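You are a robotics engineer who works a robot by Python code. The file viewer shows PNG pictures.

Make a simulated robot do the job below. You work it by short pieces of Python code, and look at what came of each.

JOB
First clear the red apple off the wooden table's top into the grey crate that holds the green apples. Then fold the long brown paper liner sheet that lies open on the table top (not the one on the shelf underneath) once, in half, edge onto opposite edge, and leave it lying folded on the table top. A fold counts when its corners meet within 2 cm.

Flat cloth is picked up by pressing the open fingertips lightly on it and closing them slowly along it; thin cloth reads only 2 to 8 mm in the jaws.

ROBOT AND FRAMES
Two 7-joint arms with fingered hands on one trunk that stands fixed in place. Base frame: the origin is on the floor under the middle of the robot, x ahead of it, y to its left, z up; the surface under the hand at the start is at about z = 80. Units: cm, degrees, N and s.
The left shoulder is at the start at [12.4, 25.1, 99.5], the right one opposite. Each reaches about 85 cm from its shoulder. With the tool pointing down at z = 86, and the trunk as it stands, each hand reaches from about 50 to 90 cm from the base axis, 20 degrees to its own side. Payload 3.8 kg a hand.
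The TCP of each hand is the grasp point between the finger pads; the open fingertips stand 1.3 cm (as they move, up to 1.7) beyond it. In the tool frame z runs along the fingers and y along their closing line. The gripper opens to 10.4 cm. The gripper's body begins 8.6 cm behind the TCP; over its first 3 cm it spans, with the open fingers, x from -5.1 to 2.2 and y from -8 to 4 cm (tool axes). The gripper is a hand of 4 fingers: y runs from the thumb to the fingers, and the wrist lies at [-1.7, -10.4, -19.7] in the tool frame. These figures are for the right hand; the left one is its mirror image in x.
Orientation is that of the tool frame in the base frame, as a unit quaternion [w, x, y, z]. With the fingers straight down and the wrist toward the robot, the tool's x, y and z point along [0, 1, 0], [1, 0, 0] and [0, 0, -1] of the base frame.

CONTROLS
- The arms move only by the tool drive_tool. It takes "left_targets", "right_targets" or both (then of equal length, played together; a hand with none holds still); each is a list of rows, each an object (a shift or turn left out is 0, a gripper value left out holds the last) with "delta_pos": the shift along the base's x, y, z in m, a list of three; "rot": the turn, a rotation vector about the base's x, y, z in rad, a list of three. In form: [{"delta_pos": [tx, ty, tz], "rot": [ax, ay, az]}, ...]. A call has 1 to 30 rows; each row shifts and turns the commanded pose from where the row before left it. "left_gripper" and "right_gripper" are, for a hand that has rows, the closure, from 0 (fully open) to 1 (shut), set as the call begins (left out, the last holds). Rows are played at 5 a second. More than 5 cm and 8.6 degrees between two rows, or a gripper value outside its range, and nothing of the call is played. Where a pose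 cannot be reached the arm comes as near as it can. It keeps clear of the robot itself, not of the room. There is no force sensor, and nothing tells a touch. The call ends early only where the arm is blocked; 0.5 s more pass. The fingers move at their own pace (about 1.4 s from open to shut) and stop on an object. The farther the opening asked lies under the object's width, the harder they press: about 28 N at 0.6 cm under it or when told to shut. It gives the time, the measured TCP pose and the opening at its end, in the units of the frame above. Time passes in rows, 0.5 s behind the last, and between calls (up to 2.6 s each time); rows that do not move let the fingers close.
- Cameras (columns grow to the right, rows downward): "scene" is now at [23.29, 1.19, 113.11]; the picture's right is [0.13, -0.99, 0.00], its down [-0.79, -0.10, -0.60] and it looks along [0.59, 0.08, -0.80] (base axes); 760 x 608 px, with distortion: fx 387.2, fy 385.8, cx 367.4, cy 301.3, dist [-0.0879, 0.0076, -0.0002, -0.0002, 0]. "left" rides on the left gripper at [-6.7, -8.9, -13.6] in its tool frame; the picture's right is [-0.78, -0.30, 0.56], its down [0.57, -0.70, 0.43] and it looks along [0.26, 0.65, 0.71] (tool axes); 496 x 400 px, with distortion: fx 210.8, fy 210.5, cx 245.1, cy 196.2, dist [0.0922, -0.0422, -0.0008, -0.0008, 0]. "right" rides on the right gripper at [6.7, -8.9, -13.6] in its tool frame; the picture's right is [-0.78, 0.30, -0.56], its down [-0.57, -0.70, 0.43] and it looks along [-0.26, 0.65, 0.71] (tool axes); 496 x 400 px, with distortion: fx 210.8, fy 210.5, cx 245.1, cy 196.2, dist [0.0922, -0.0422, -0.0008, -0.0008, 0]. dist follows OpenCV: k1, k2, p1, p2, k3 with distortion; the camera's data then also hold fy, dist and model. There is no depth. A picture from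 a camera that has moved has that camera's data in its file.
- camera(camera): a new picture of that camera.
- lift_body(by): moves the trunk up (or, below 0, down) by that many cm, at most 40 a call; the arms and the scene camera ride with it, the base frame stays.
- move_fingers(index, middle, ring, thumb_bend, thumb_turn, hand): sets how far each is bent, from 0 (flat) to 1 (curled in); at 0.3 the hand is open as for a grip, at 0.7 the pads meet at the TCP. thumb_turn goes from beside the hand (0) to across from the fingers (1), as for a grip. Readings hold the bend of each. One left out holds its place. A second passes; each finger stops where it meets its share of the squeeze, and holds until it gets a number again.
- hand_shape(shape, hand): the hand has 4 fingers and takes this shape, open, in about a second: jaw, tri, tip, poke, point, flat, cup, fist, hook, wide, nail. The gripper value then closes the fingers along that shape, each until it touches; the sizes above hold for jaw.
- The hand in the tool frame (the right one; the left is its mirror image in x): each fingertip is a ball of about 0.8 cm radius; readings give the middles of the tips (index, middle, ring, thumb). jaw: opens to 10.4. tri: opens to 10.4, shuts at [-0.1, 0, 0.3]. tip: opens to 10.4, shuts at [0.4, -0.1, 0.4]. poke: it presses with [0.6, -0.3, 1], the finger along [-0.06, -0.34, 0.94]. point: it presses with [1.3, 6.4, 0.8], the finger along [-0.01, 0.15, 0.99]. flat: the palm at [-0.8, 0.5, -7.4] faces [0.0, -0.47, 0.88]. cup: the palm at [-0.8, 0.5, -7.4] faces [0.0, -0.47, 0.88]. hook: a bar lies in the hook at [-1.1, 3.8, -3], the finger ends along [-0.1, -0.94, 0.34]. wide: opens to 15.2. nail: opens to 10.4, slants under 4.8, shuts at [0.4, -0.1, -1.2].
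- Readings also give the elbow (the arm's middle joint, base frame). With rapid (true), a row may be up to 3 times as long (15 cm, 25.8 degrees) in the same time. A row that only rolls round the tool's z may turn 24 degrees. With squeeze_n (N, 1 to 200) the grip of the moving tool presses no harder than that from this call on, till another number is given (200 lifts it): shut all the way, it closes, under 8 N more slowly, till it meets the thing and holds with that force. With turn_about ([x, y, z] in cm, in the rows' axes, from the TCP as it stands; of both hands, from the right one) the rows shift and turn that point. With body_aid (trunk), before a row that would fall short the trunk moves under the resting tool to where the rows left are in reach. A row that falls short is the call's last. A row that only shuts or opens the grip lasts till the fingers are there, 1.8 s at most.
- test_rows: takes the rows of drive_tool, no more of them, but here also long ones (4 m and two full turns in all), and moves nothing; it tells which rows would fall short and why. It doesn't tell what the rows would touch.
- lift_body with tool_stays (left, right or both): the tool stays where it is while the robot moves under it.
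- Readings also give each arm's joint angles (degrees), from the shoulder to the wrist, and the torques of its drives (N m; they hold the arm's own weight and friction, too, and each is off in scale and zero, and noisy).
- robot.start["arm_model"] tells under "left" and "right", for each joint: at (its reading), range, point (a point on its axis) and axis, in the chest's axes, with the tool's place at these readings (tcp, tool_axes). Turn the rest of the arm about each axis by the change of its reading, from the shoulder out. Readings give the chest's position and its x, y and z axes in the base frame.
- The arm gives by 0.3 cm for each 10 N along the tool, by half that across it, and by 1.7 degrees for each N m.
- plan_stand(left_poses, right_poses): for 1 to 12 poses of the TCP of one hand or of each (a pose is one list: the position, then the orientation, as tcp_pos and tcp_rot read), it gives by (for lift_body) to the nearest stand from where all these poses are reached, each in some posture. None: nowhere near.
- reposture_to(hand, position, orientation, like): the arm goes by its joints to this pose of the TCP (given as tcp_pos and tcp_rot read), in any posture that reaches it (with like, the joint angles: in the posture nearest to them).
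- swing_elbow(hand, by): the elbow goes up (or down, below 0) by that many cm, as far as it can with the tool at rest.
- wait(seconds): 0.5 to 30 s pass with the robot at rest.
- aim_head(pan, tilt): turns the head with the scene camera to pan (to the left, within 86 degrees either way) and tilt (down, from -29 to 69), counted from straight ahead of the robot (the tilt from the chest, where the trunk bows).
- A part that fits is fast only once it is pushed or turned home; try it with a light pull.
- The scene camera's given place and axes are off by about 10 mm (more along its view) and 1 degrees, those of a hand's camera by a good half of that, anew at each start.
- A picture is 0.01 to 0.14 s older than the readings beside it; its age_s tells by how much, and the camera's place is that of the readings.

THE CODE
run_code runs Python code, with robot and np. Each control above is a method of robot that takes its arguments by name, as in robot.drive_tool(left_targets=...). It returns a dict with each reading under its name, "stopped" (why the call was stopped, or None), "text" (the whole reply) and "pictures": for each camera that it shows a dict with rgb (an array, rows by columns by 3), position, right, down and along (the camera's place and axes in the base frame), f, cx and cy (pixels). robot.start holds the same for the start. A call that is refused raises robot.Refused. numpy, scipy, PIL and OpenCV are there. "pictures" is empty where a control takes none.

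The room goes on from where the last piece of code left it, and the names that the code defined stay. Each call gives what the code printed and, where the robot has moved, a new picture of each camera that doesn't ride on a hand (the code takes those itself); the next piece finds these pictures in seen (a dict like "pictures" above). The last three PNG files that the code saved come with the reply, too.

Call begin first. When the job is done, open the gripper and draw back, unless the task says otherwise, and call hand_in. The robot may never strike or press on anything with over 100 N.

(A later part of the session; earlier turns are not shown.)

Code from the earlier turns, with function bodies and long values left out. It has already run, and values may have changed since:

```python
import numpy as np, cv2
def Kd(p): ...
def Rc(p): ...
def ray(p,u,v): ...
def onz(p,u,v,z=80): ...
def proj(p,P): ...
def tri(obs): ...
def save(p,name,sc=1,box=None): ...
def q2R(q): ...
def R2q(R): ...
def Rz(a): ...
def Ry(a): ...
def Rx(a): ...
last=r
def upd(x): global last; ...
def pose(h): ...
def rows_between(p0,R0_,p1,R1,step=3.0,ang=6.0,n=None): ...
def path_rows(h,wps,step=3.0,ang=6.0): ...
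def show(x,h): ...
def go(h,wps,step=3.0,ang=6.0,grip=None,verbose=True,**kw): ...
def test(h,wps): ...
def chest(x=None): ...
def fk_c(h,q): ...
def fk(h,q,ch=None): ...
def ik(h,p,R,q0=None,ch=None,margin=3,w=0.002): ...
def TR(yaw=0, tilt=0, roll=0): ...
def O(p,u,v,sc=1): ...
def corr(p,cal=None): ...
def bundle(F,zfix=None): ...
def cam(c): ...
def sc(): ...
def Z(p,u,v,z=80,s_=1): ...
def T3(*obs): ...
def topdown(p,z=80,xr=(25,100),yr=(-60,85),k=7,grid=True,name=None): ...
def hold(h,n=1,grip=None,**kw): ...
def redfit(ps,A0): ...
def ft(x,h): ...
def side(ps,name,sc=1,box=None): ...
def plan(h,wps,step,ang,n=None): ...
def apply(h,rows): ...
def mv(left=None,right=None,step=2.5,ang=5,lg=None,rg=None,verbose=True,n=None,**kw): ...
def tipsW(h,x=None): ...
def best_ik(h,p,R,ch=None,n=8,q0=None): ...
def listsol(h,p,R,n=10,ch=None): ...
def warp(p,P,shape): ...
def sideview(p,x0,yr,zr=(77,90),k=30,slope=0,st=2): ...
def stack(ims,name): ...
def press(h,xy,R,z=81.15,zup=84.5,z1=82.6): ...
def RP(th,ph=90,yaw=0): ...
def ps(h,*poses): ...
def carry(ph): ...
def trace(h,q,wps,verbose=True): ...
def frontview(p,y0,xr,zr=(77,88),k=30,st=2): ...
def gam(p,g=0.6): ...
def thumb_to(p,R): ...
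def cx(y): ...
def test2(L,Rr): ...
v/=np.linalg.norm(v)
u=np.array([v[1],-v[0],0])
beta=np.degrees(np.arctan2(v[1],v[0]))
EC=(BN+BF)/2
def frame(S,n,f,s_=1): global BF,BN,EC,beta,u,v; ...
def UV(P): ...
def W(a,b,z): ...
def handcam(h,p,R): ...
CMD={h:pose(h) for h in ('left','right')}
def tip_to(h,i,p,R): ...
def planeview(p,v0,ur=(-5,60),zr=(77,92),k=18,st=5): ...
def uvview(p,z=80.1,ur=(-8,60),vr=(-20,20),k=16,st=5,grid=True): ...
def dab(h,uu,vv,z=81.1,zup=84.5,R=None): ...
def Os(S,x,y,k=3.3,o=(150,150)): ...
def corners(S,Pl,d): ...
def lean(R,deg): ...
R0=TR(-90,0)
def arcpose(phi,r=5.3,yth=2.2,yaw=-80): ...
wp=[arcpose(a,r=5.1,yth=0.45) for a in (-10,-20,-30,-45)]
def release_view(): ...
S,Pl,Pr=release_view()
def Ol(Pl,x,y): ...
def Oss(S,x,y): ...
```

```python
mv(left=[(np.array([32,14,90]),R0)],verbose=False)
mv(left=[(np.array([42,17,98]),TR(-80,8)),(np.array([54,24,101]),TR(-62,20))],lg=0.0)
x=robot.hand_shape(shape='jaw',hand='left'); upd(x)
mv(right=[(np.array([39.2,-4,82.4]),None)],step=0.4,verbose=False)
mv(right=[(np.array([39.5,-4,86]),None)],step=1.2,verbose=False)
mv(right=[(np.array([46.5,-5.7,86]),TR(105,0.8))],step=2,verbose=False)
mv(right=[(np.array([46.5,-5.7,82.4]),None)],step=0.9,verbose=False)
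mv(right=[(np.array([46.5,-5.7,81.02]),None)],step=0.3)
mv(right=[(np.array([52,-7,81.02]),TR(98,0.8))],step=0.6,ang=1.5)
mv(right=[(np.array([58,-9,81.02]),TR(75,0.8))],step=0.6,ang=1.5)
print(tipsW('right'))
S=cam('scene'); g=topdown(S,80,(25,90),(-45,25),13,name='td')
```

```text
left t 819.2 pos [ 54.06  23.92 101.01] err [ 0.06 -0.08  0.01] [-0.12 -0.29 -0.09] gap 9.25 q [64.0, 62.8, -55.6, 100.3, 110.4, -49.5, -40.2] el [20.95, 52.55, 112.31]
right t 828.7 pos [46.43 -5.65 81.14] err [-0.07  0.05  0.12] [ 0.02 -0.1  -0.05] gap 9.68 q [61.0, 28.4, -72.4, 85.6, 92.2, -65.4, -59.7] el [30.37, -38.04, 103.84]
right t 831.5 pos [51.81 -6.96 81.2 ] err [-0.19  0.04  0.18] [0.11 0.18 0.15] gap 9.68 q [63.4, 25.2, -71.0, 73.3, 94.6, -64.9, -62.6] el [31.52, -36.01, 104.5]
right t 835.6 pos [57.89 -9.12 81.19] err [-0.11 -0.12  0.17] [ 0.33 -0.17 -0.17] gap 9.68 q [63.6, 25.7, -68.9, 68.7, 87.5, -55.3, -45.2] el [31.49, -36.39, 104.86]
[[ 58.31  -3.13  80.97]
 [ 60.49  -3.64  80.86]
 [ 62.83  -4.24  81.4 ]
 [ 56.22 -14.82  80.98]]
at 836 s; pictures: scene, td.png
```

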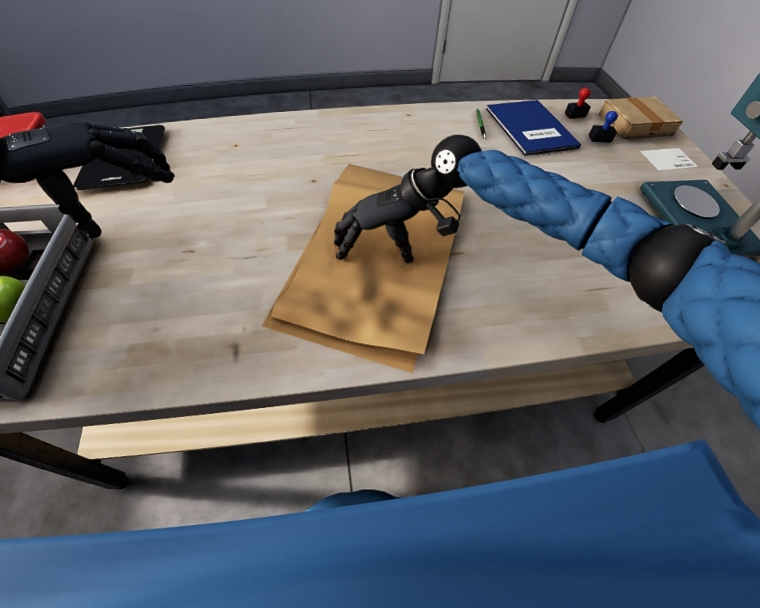

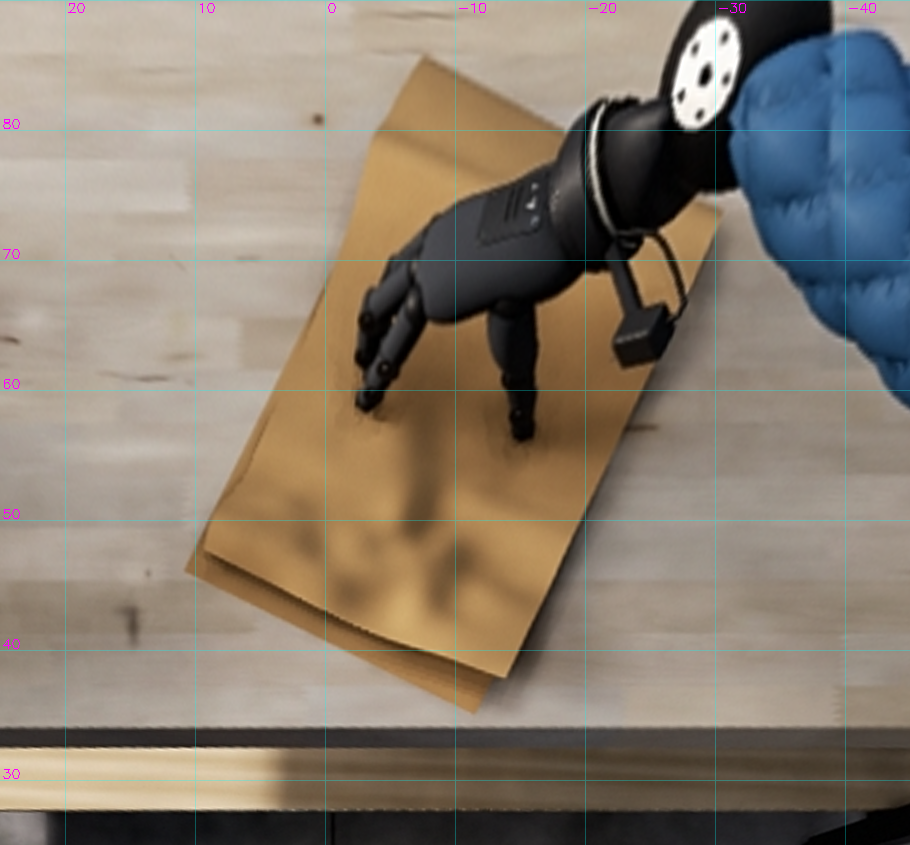

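```python
mv(right=[(np.array([57,-11,81.02]),TR(47,0.8))],step=0.6,ang=1.5)
mv(right=[(np.array([56,-13,81.02]),TR(20,0.8))],step=0.6,ang=1.5)
mv(right=[(np.array([56,-13,82.4]),None)],step=0.4,verbose=False)
mv(right=[(np.array([56,-13,88]),None)],step=1.5,verbose=False)
mv(right=[(np.array([60,-36,104]),TR(11.5,0.8))],step=3)
print(pose('left')[0])
x=robot.lift_body(by=-14); upd(x)
for h in ('left','right'): CMD[h]=pose(h); print(h,CMD[h][0],x[h+'_elbow'],x[h+'_joint angles'])
x=robot.aim_head(pan=-20,tilt=50); upd(x)
S=cam('scene'); save(S,'s0',3.3,(150,150,580,440))
```

```text
right t 842.7 pos [ 57.04 -11.11  81.16] err [ 0.04 -0.11  0.14] [-0.2  -0.35  0.08] gap 9.68 q [60.5, 34.1, -71.8, 86.8, 59.7, -47.8, 2.9] el [29.06, -40.85, 104.41]
right t 847.4 pos [ 55.99 -13.25  81.13] err [-0.01 -0.25  0.11] [-0.1  -0.21 -0.12] gap 9.67 q [54.3, 35.6, -67.8, 97.5, 32.9, -60.0, 42.1] el [27.09, -41.61, 102.49]
right t 853.4 pos [ 60.1  -36.29 104.04] err [ 0.1  -0.29  0.04] [-0.26  0.12  0.11] gap 9.68 q [73.4, 58.6, -51.9, 93.7, 67.8, -73.5, 17.5] el [23.73, -51.4, 114.6]
[ 54.02  23.77 101.  ]
left [54.   23.75 87.3 ] [22.18, 52.58, 93.08] [47.6, 60.1, -26.1, 110.9, 98.9, -59.1, -32.0]
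right [ 59.88 -36.42  90.41] [25.39, -51.98, 96.16] [63.6, 58.9, -30.2, 105.2, 63.3, -82.8, 18.6]
at 859 s; pictures: scene, s0.png
```

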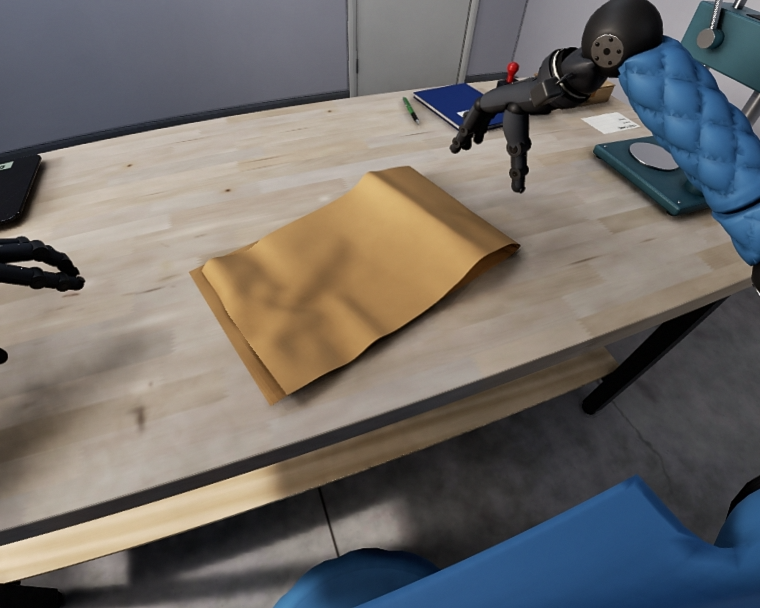

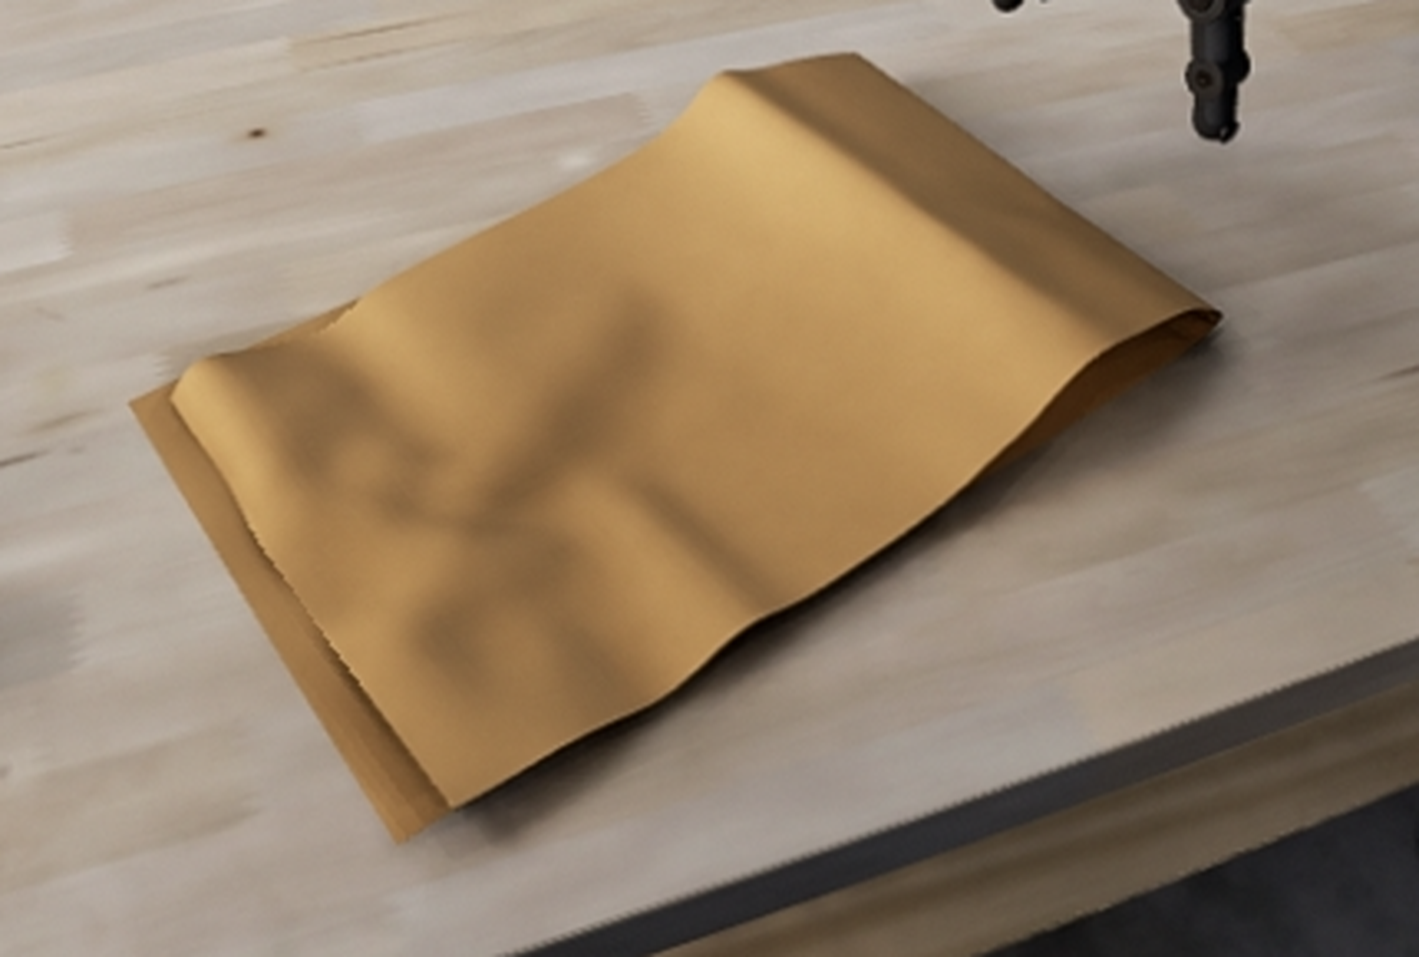

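```python
x=robot.swing_elbow(hand='left',by=15); upd(x); print(x['left_elbow'],x['stopped'])
CMD['left']=pose('left')
S=cam('scene')
frame(S,(150+402/3.3,150+846/3.3),(150+129/3.3,150+404/3.3))
print(EC,beta,u,v)
mv(left=[(W(-9,4,86.5),TR(-62,22))])
S=cam('scene'); save(S,'s0',3.3,(150,150,580,440))
Pl=cam('left'); save(Pl,'l0',2.5)
```

```text
[22.44, 55.17, 107.51] None
BN [38.63  0.71 80.1 ] BF [62.21  7.98 80.1 ] width 24.68 beta 17.1 EC [50.42  4.34 80.1 ]
[50.42  4.34 80.1 ] 17.130395040778613 [ 0.29 -0.96  0.  ] [0.96 0.29 0.  ]
left t 866.1 pos [51.45 14.18 86.63] err [-0.14  0.06  0.13] [-0.34  0.09 -0.45] gap 9.62 q [127.0, 60.7, -127.9, 122.1, 113.7, -11.9, -24.3] el [27.41, 52.11, 110.95]
at 868 s; pictures: scene, s0.png, l0.png
```

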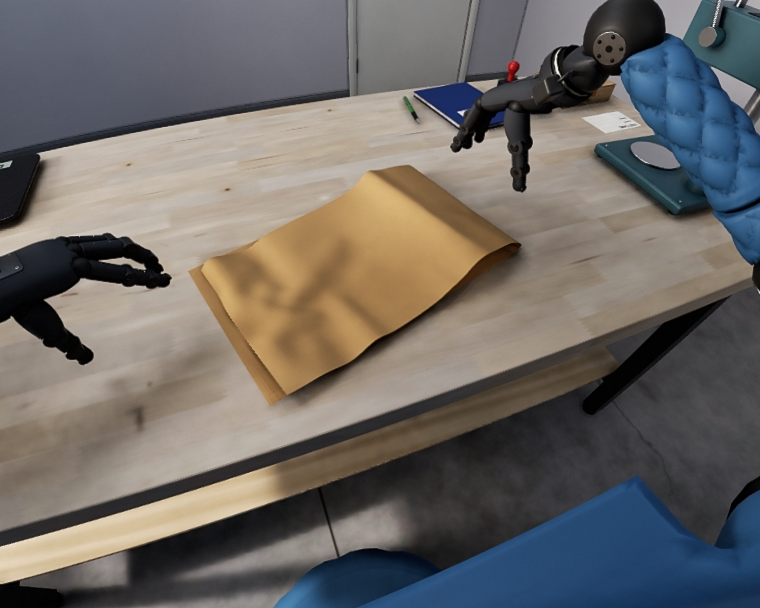

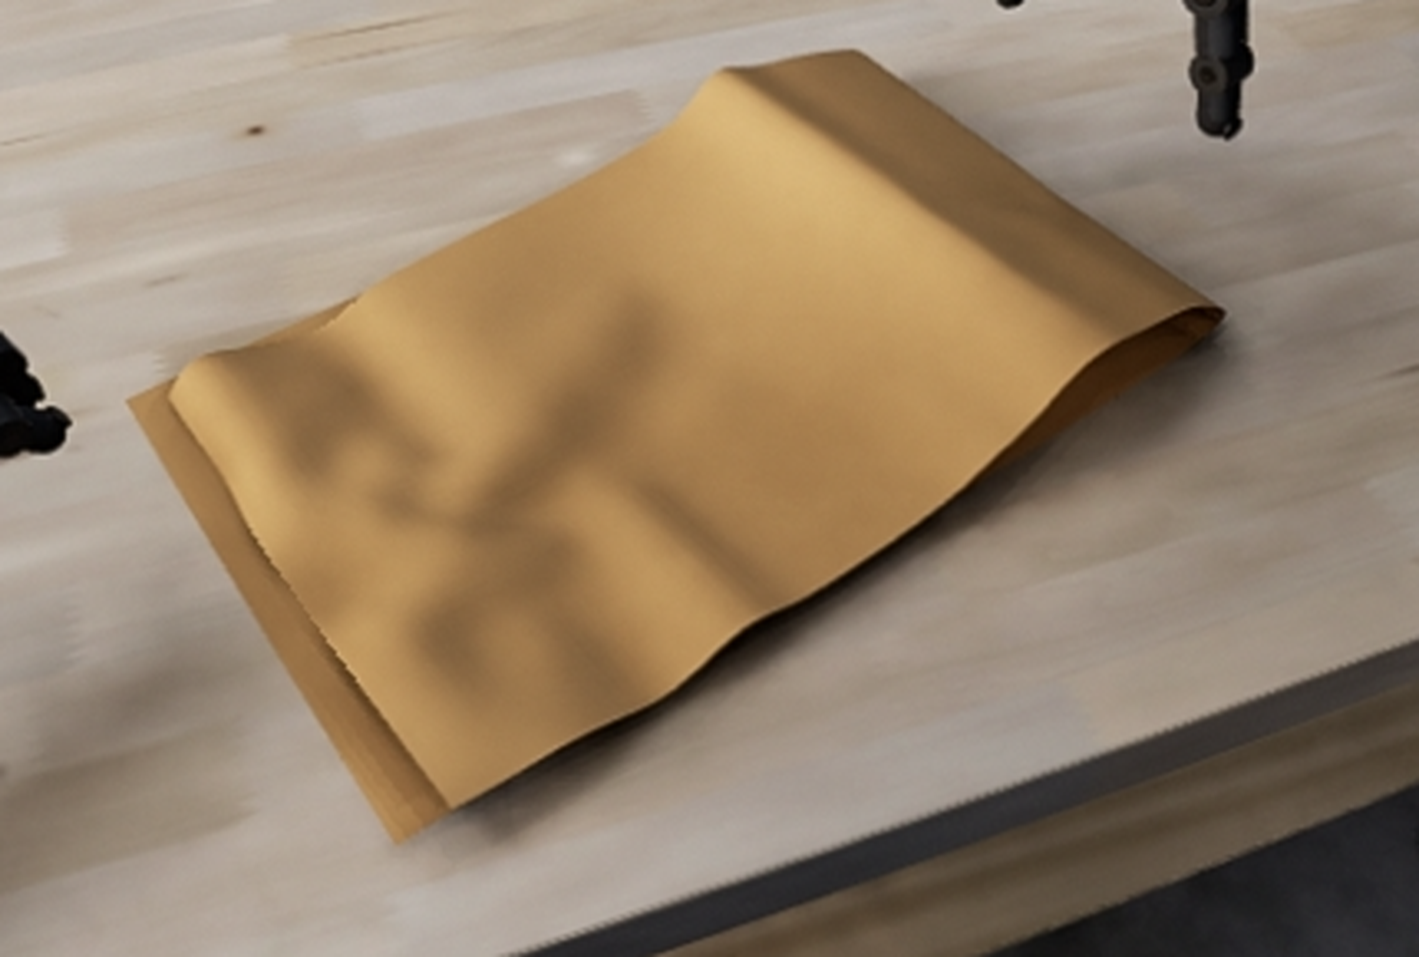

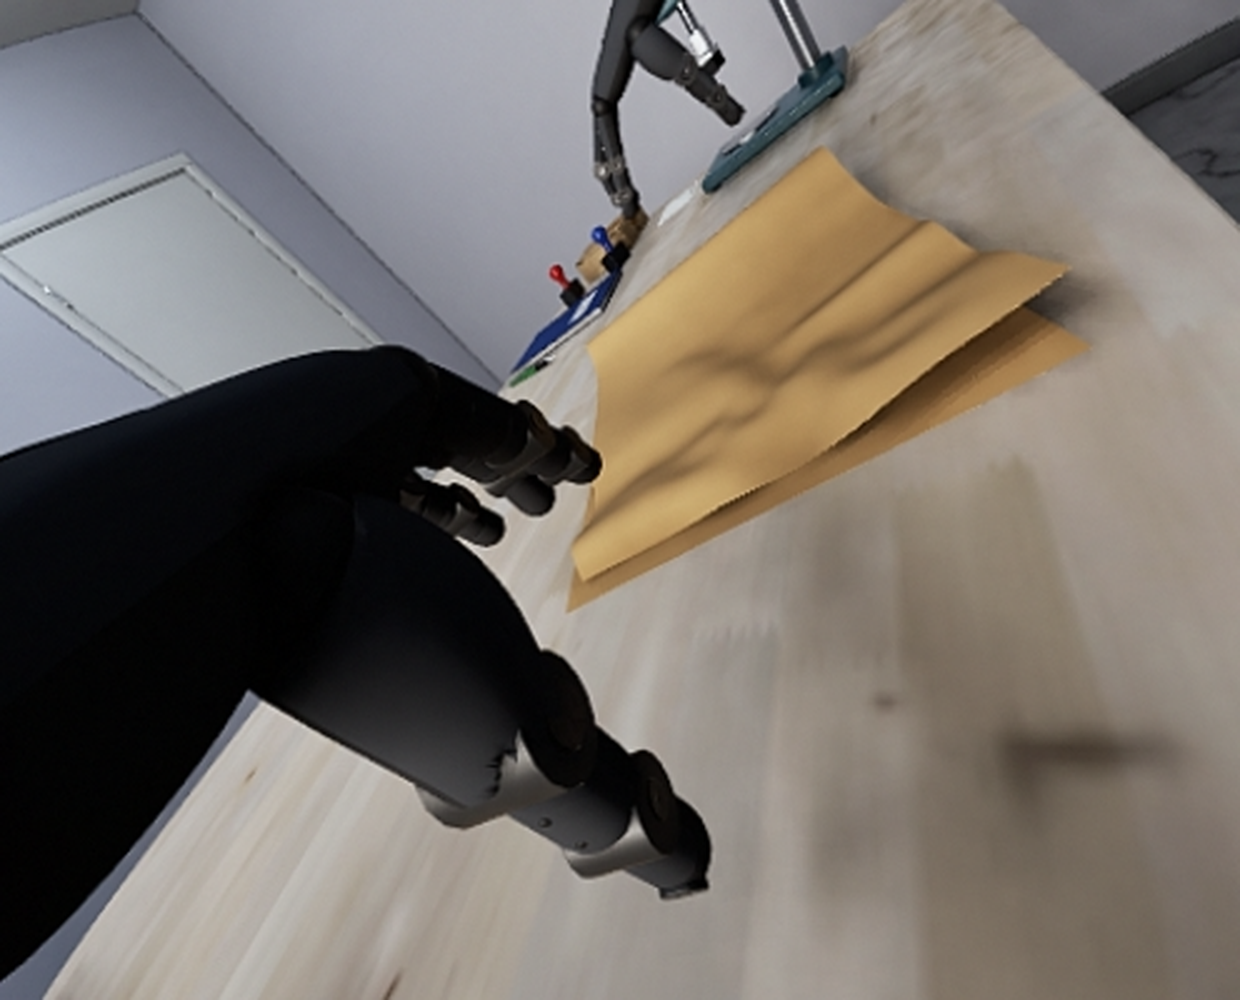

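```python
c=corners(S,Pl,dict(tf=((168,396),(581,581)),bf=((127,402),(567,613)),tn=((452,808),(1073,268)),bn=((399,845),(1090,348)),
  kink=((198,358),(570,547)),ridge14=((748,625),(930,220)),ridge31n=((1090,360),(824,147)),ridge31f=((724,67),(587,346))))
stack([planeview(S,-13.0,(-5,50),(77,90),24),planeview(S,11.6,(-5,50),(77,90),24)],'pv')
```

```text
tf [ 1.58 11.78 80.23] [0.14 0.14]
bf [ 0.01 12.9  79.88] [0.13 0.13]
tn [  1.85 -13.03  81.97] [0.04 0.04]
bn [  0.01 -12.1   79.89] [0.05 0.05]
kink [ 3.34 11.79 81.5 ] [0.16 0.16]
ridge14 [ 13.97 -12.75  81.51] [0.14 0.14]
ridge31n [ 31.16 -12.43  84.45] [0.11 0.11]
ridge31f [32.3  12.92 83.85] [0.02 0.02]
n [ 1.84 -0.93  2.09] 2.93
f [ 1.56 -1.12  0.35] 1.95
at 868 s; pictures: pv.png
```

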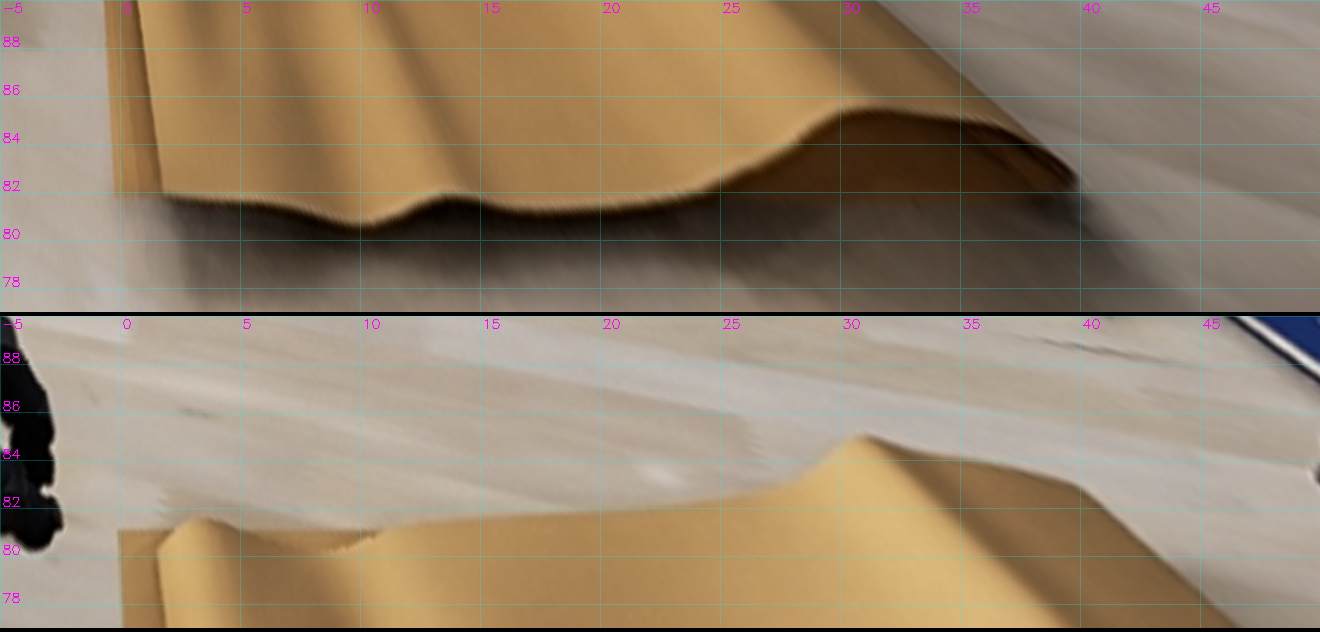

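```python
x=robot.swing_elbow(hand='right',by=6); upd(x); print(x['right_elbow'],x['stopped']); CMD['right']=pose('right')
mv(right=[(W(31,-0.3,88),TR(beta,0.8))],step=2)
mv(right=[(W(31,-0.3,85.3),None)],step=1,verbose=False)
mv(right=[(W(30.6,-0.3,82.2),None)],step=0.5,verbose=False)
mv(right=[(W(30.6,-0.3,81.1),None)],step=0.3)
print(UV(tipsW('right')))
x=robot.wait(seconds=4); upd(x)
S1=cam('scene'); Pl1=cam('left')
mv(right=[(W(30.6,-0.3,83),None)],step=0.4,verbose=False)
mv(right=[(W(31,-0.3,89),None)],step=0.8,verbose=False)
x=robot.wait(seconds=2); upd(x)
S=cam('scene'); Pl=cam('left')
save(S1,'s1',3.3,(150,150,580,440)); save(S,'s0',3.3,(150,150,580,440)); side([Pl1,Pl],'l0',3,(200,30,470,270))
```

```text
[24.2, -54.04, 101.94] None
right t 873.8 pos [ 59.32 -25.18  88.04] err [0.05 0.19 0.04] [-0.02 -0.11  0.12] gap 9.68 q [81.2, 56.9, -59.3, 112.6, 62.8, -74.4, 34.4] el [29.15, -50.63, 99.84]
right t 879.1 pos [ 59.1  -24.99  81.19] err [-0.05 -0.    0.09] [ 0.   -0.26  0.02] gap 9.68 q [73.0, 57.0, -61.8, 112.4, 54.9, -66.8, 36.2] el [27.73, -50.93, 96.99]
[[29.43  5.55 80.96]
 [31.67  5.62 80.85]
 [34.08  5.66 81.39]
 [30.49 -6.33 80.95]]
at 893 s; pictures: scene, s1.png, s0.png, l0.png
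```

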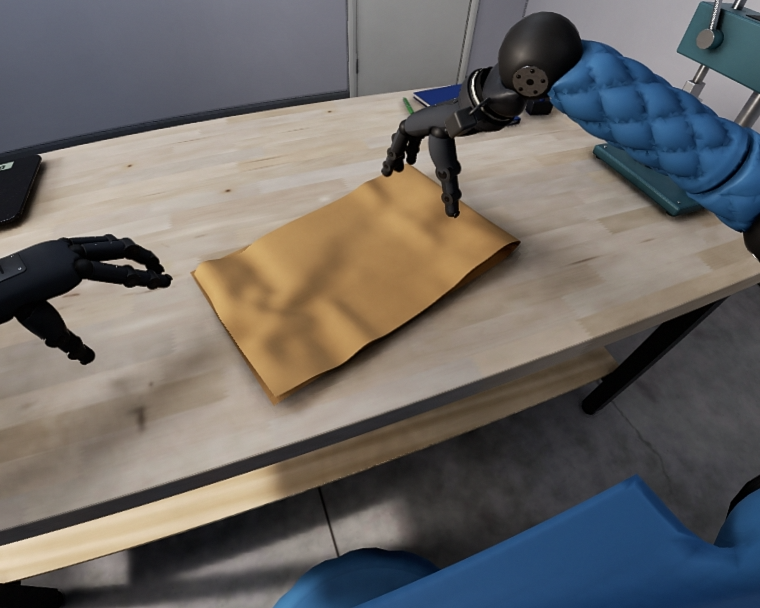

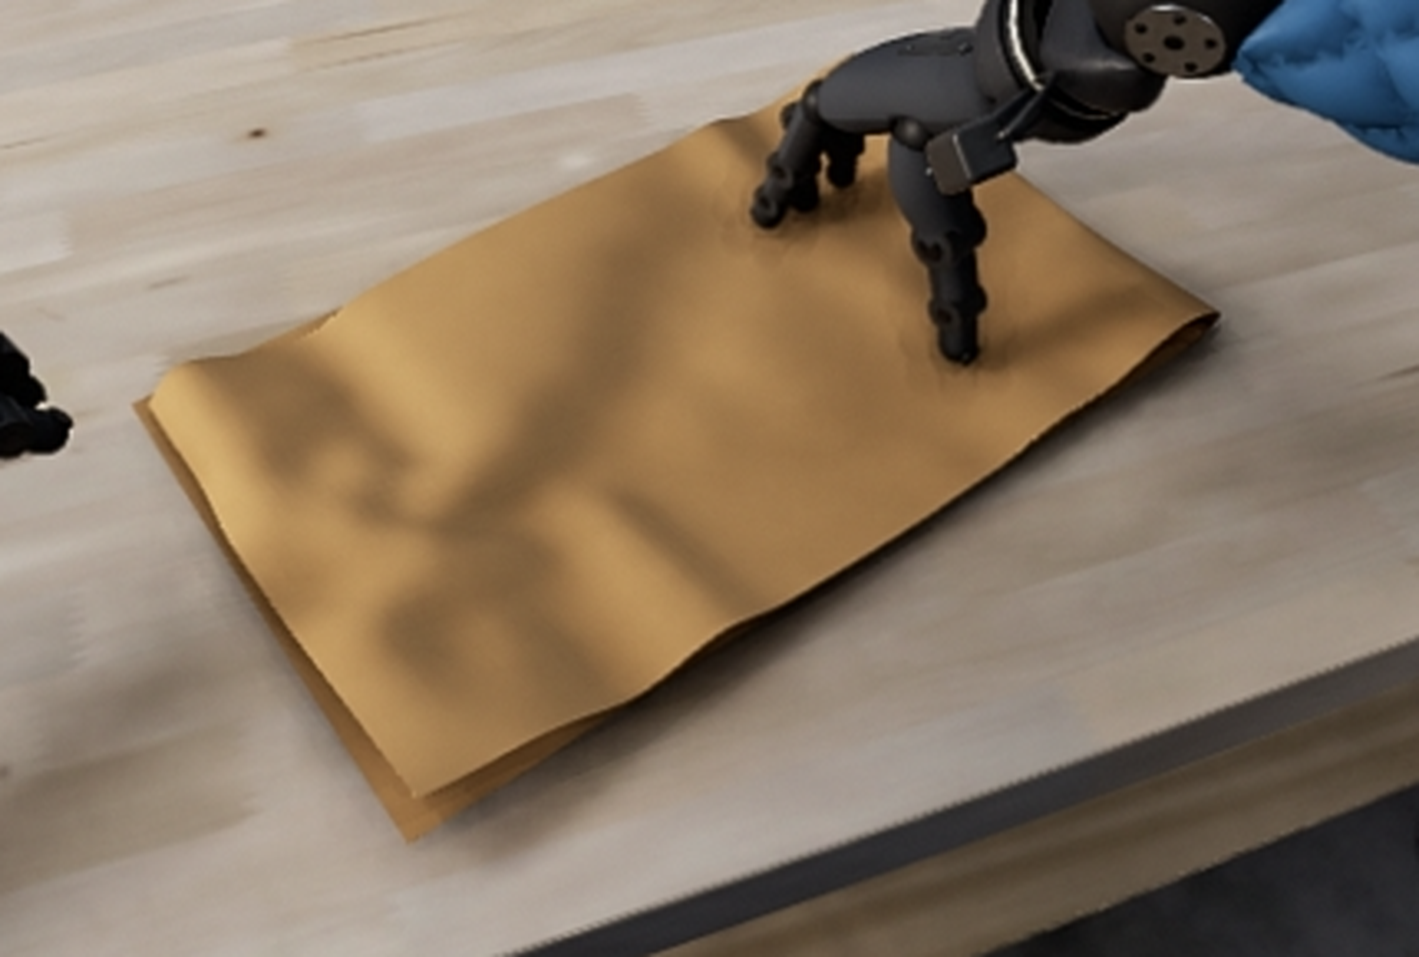

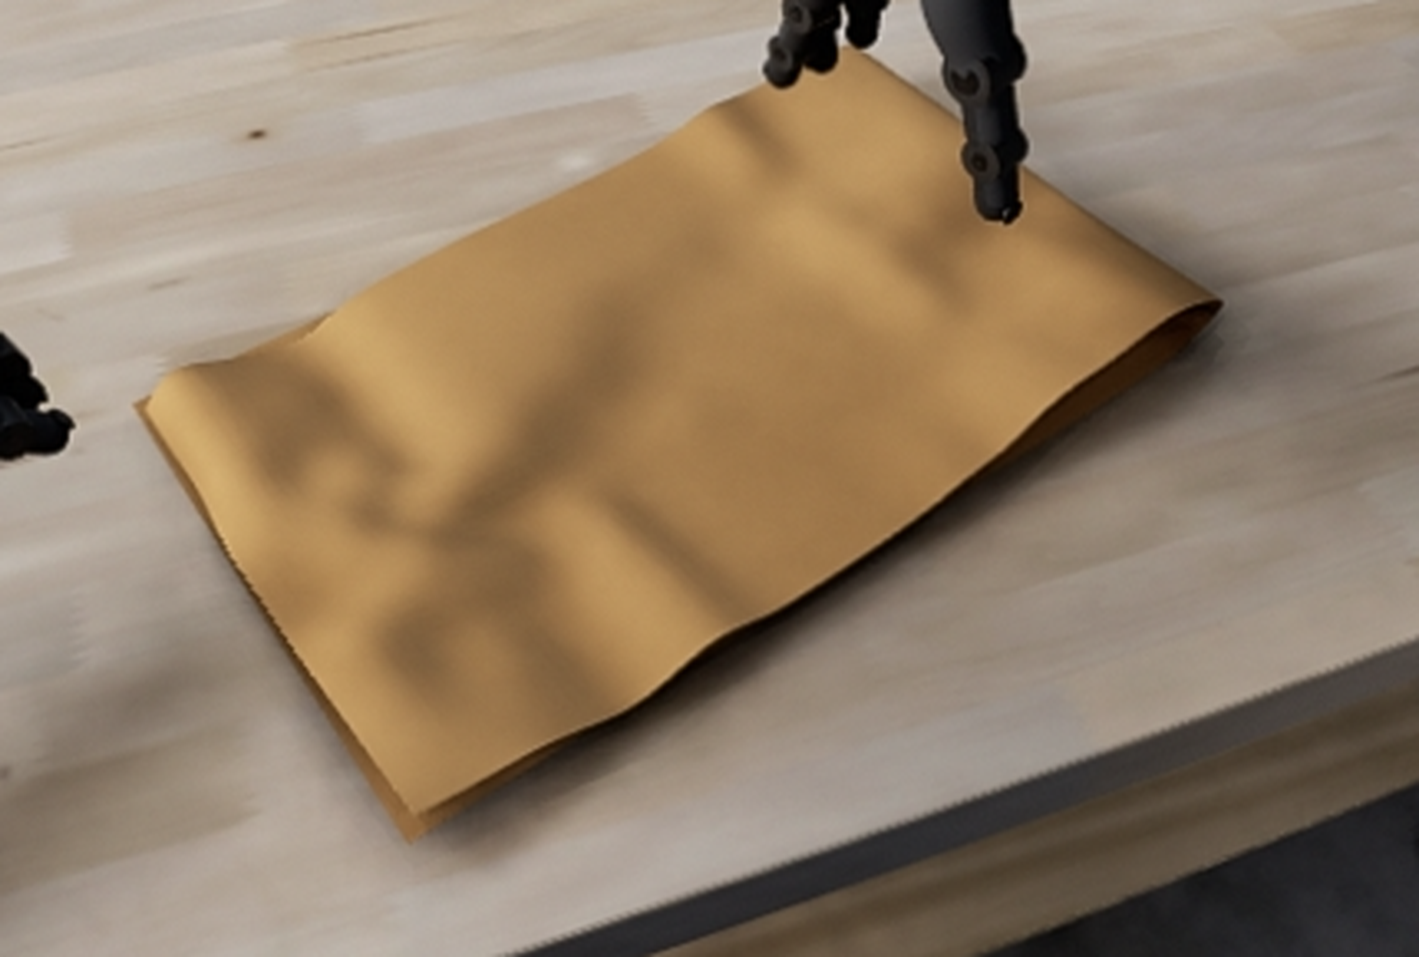

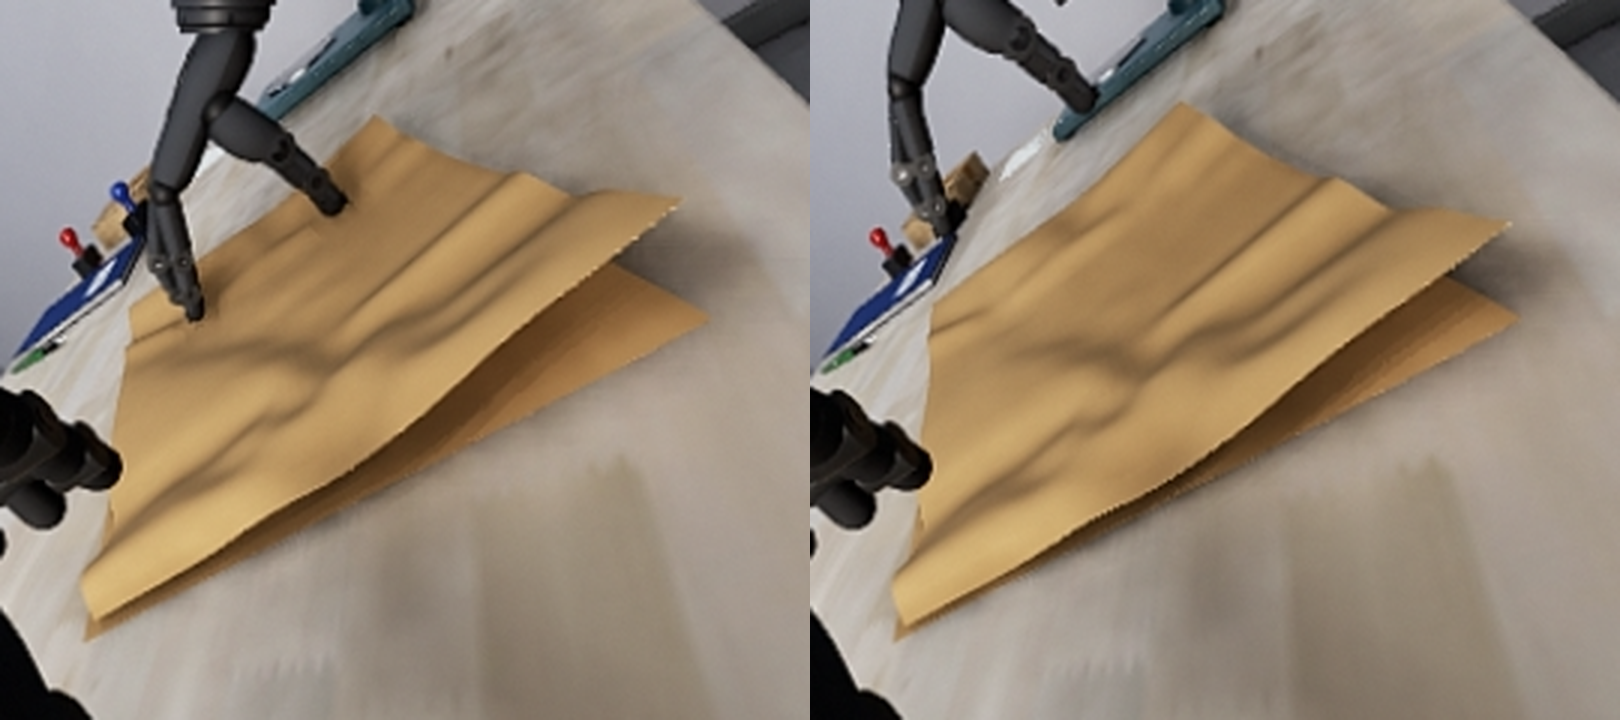

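```python
mv(right=[(W(40,0,91),None)],step=2.5,verbose=False)
mv(left=[(W(-5,3,89),TR(-62,15))],verbose=False)
mv(left=[(W(0,0,88.5),TR(-40,5))],verbose=False)
mv(left=[(W(5.6,-4.6,86.5),TR(-8,0.8))])
print(UV(tipsW('left')))
mv(left=[(W(5.6,-4.6,83.8),None)],step=1,verbose=False)
mv(left=[(W(5.3,-4.6,82.2),None)],step=0.4,verbose=False)
mv(left=[(W(5.3,-4.6,81.1),None)],step=0.3)
print(UV(tipsW('left')))
x=robot.wait(seconds=5); upd(x)
S1=cam('scene')
def left_to_view():
    p=CMD['left'][0]
    if p[2]<83: mv(left=[(np.array([p[0],p[1],83]),None)],step=0.4,verbose=False)
    mv(left=[(np.array([p[0],p[1],88]),None)],step=1.2,verbose=False)
    mv(left=[(W(0,2,88.5),TR(-40,5))],verbose=False)
    mv(left=[(W(-5,4,89),TR(-62,15))],verbose=False)
    mv(left=[(W(-9,4,86.5),TR(-62,22))])
left_to_view()
S=cam('scene'); Pl=cam('left')
save(S1,'s1',3.3,(150,150,580,440)); save(S,'s0',3.3,(150,150,580,440)); save(Pl,'l0',2.5)
```

```text
left t 902.3 pos [47.54 -2.4  86.54] err [-0.14 -0.04  0.04] [-0.17  0.24 -0.11] gap 9.61 q [126.1, 10.9, -109.4, 120.2, 64.6, -73.9, 108.2] el [40.06, 28.22, 117.42]
[[  9.12  -0.02  86.3 ]
 [  7.12   1.21  86.19]
 [  5.04   2.19  86.61]
 [  3.04 -10.19  86.41]]
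left t 906.8 pos [47.58 -2.03 81.28] err [-0.01  0.05  0.18] [-0.17  0.24 -0.11] gap 9.63 q [119.7, 9.8, -114.0, 120.1, 55.9, -73.6, 112.4] el [40.85, 28.18, 113.8]
[[  8.77   0.13  81.04]
 [  6.78   1.36  80.93]
 [  4.69   2.34  81.35]
 [  2.7  -10.04  81.15]]
left t 922.8 pos [51.51 14.12 86.36] err [-0.08 -0.   -0.14] [-0.24  0.14 -0.34] gap 9.73 q [116.8, 63.2, -116.8, 121.8, 103.6, -16.4, -17.3] el [26.75, 52.59, 108.94]
at 924 s; pictures: scene, s1.png, s0.png, l0.png
```

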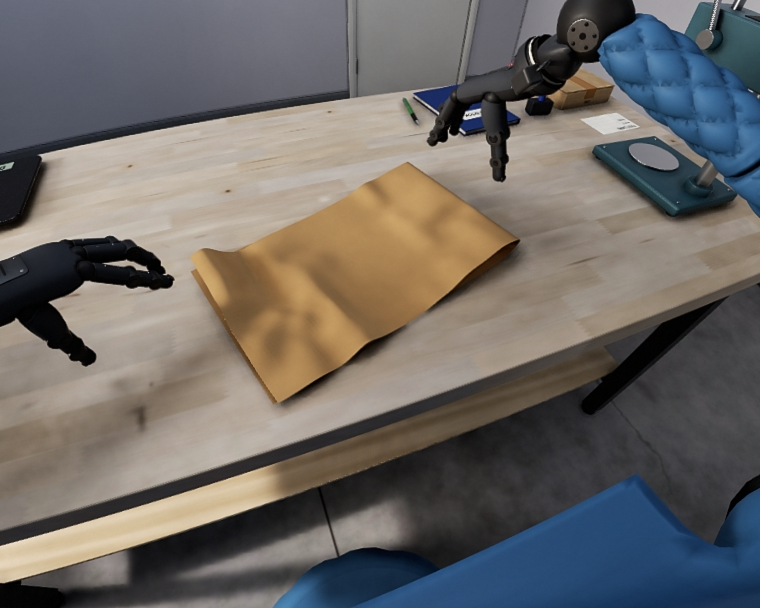

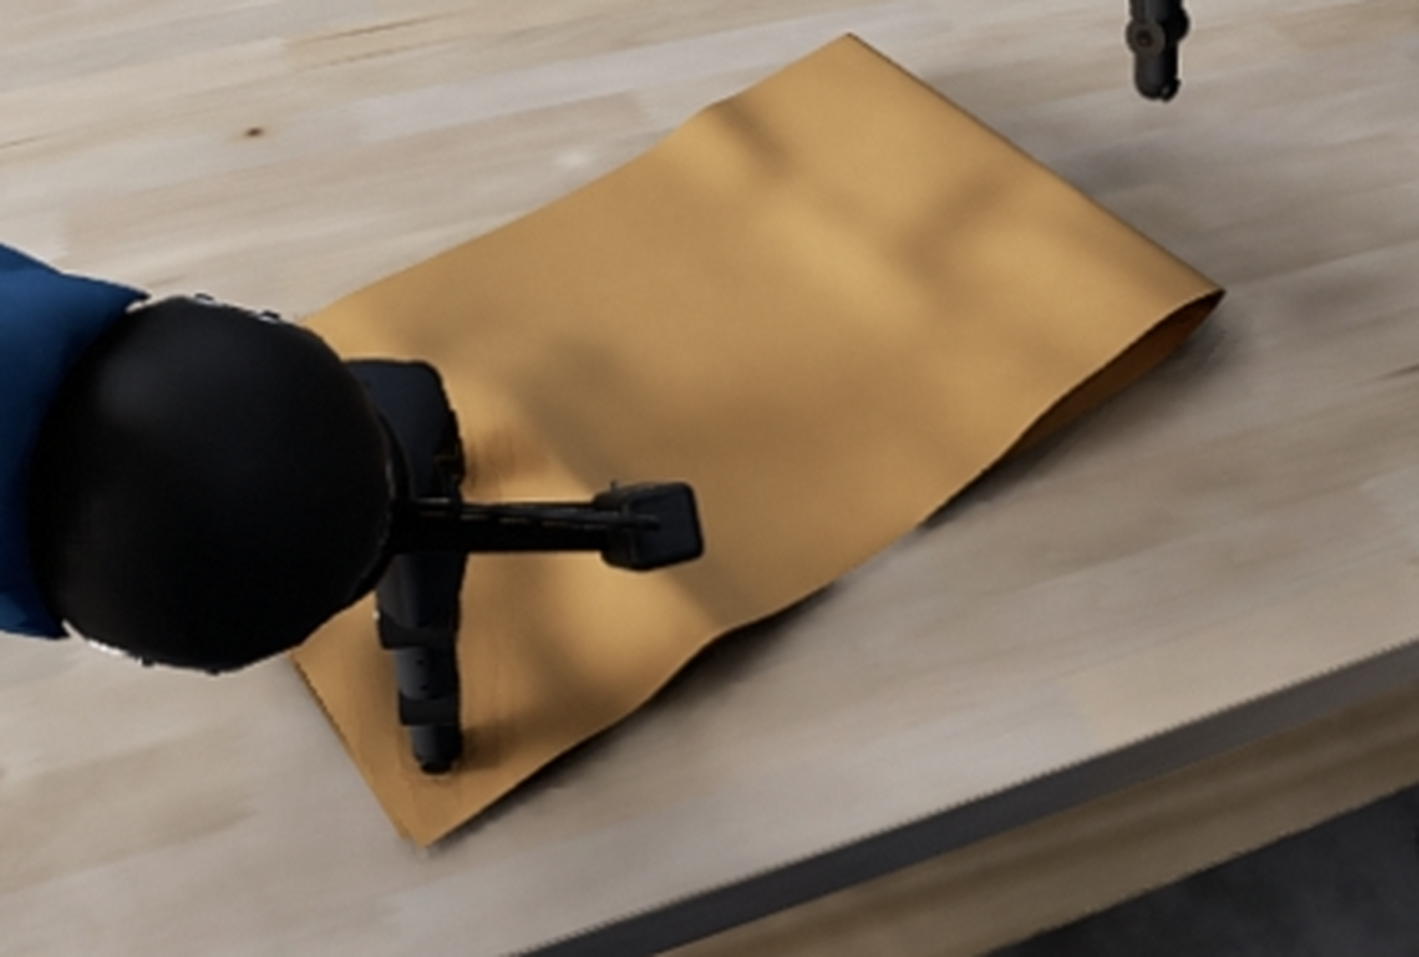

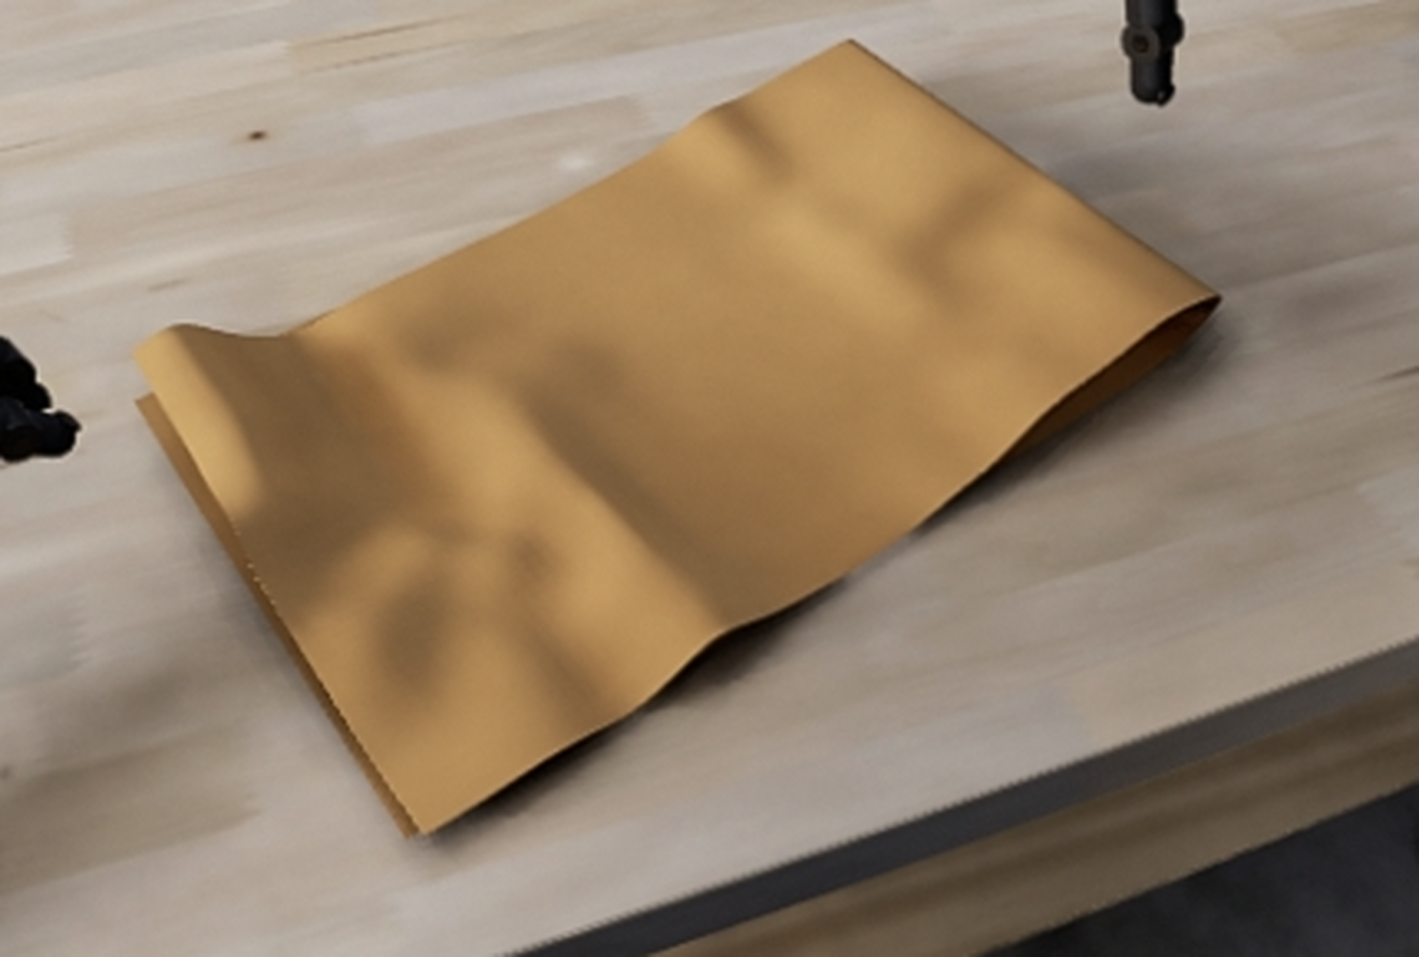

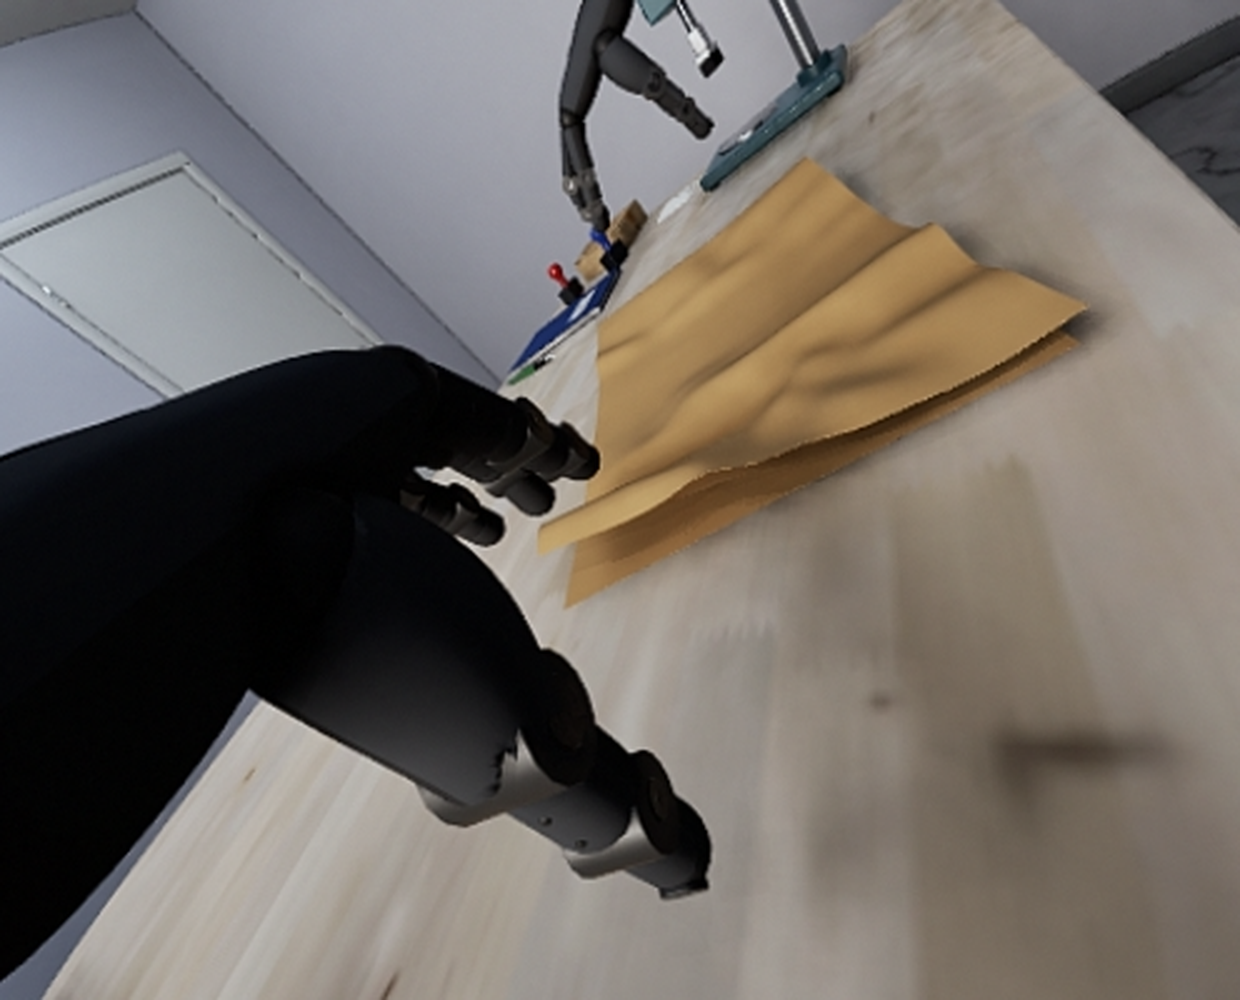

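```python
c=corners(S,Pl,dict(tf=((132,353),(538,555)),bf=((135,401),(565,607)),tn=((424,836),(1088,307)),bn=((406,838),(1079,344)),
  kink=((180,323),(538,530))))
Rt=TR(-62,22)
def thumb_at(uu,vv,z,R=Rt,h='left'):
    th=np.array(last[h+'_fingertips'][3]); return (W(uu,vv,z)-R@th,R)
k=c['kink']
mv(left=[(W(-6,7,89.5),None),thumb_at(k[0]+0.4,9.8,86.5)],step=2)
mv(left=[thumb_at(k[0]+0.3,9.8,84.3)],step=0.8,verbose=False)
mv(left=[thumb_at(k[0]-0.2,9.8,82.5),thumb_at(k[0]-0.5,9.8,81.0)],step=0.35)
print(UV(tipsW('left')))
x=robot.wait(seconds=5); upd(x)
S1=cam('scene'); Pl1=cam('left')
save(S1,'s1',3.3,(150,150,580,440)); save(Pl1,'l0',2.5)
```

```text
tf [ 0.91 11.69 83.45] [0.06 0.06]
bf [ 0.26 12.74 80.02] [0.03 0.03]
tn [  0.68 -12.83  80.9 ] [0. 0.]
bn [  0.23 -12.11  80.01] [0.01 0.01]
kink [ 3.2  12.15 83.53] [0.1 0.1]
n [ 0.46 -0.72  0.9 ] 1.24
f [ 0.65 -1.05  3.43] 3.64
left t 929.0 pos [63.33 -1.25 88.7 ] err [-0.14 -0.14 -0.12] [-0.02  0.19 -0.33] gap 9.73 q [113.7, 28.4, -110.6, 90.7, 110.3, -16.3, -11.4] el [39.58, 37.96, 110.51]
left t 933.8 pos [63.19 -0.36 83.34] err [-0.01 -0.11  0.02] [ 0.01  0.17 -0.47] gap 9.73 q [109.0, 28.9, -112.9, 90.4, 109.1, -11.6, -14.5] el [39.63, 38.48, 107.81]
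[[13.99 10.7  85.23]
 [13.7  13.   85.21]
 [13.12 15.23 85.6 ]
 [ 2.79  9.8  81.03]]
at 941 s; pictures: scene, s1.png, l0.png
```

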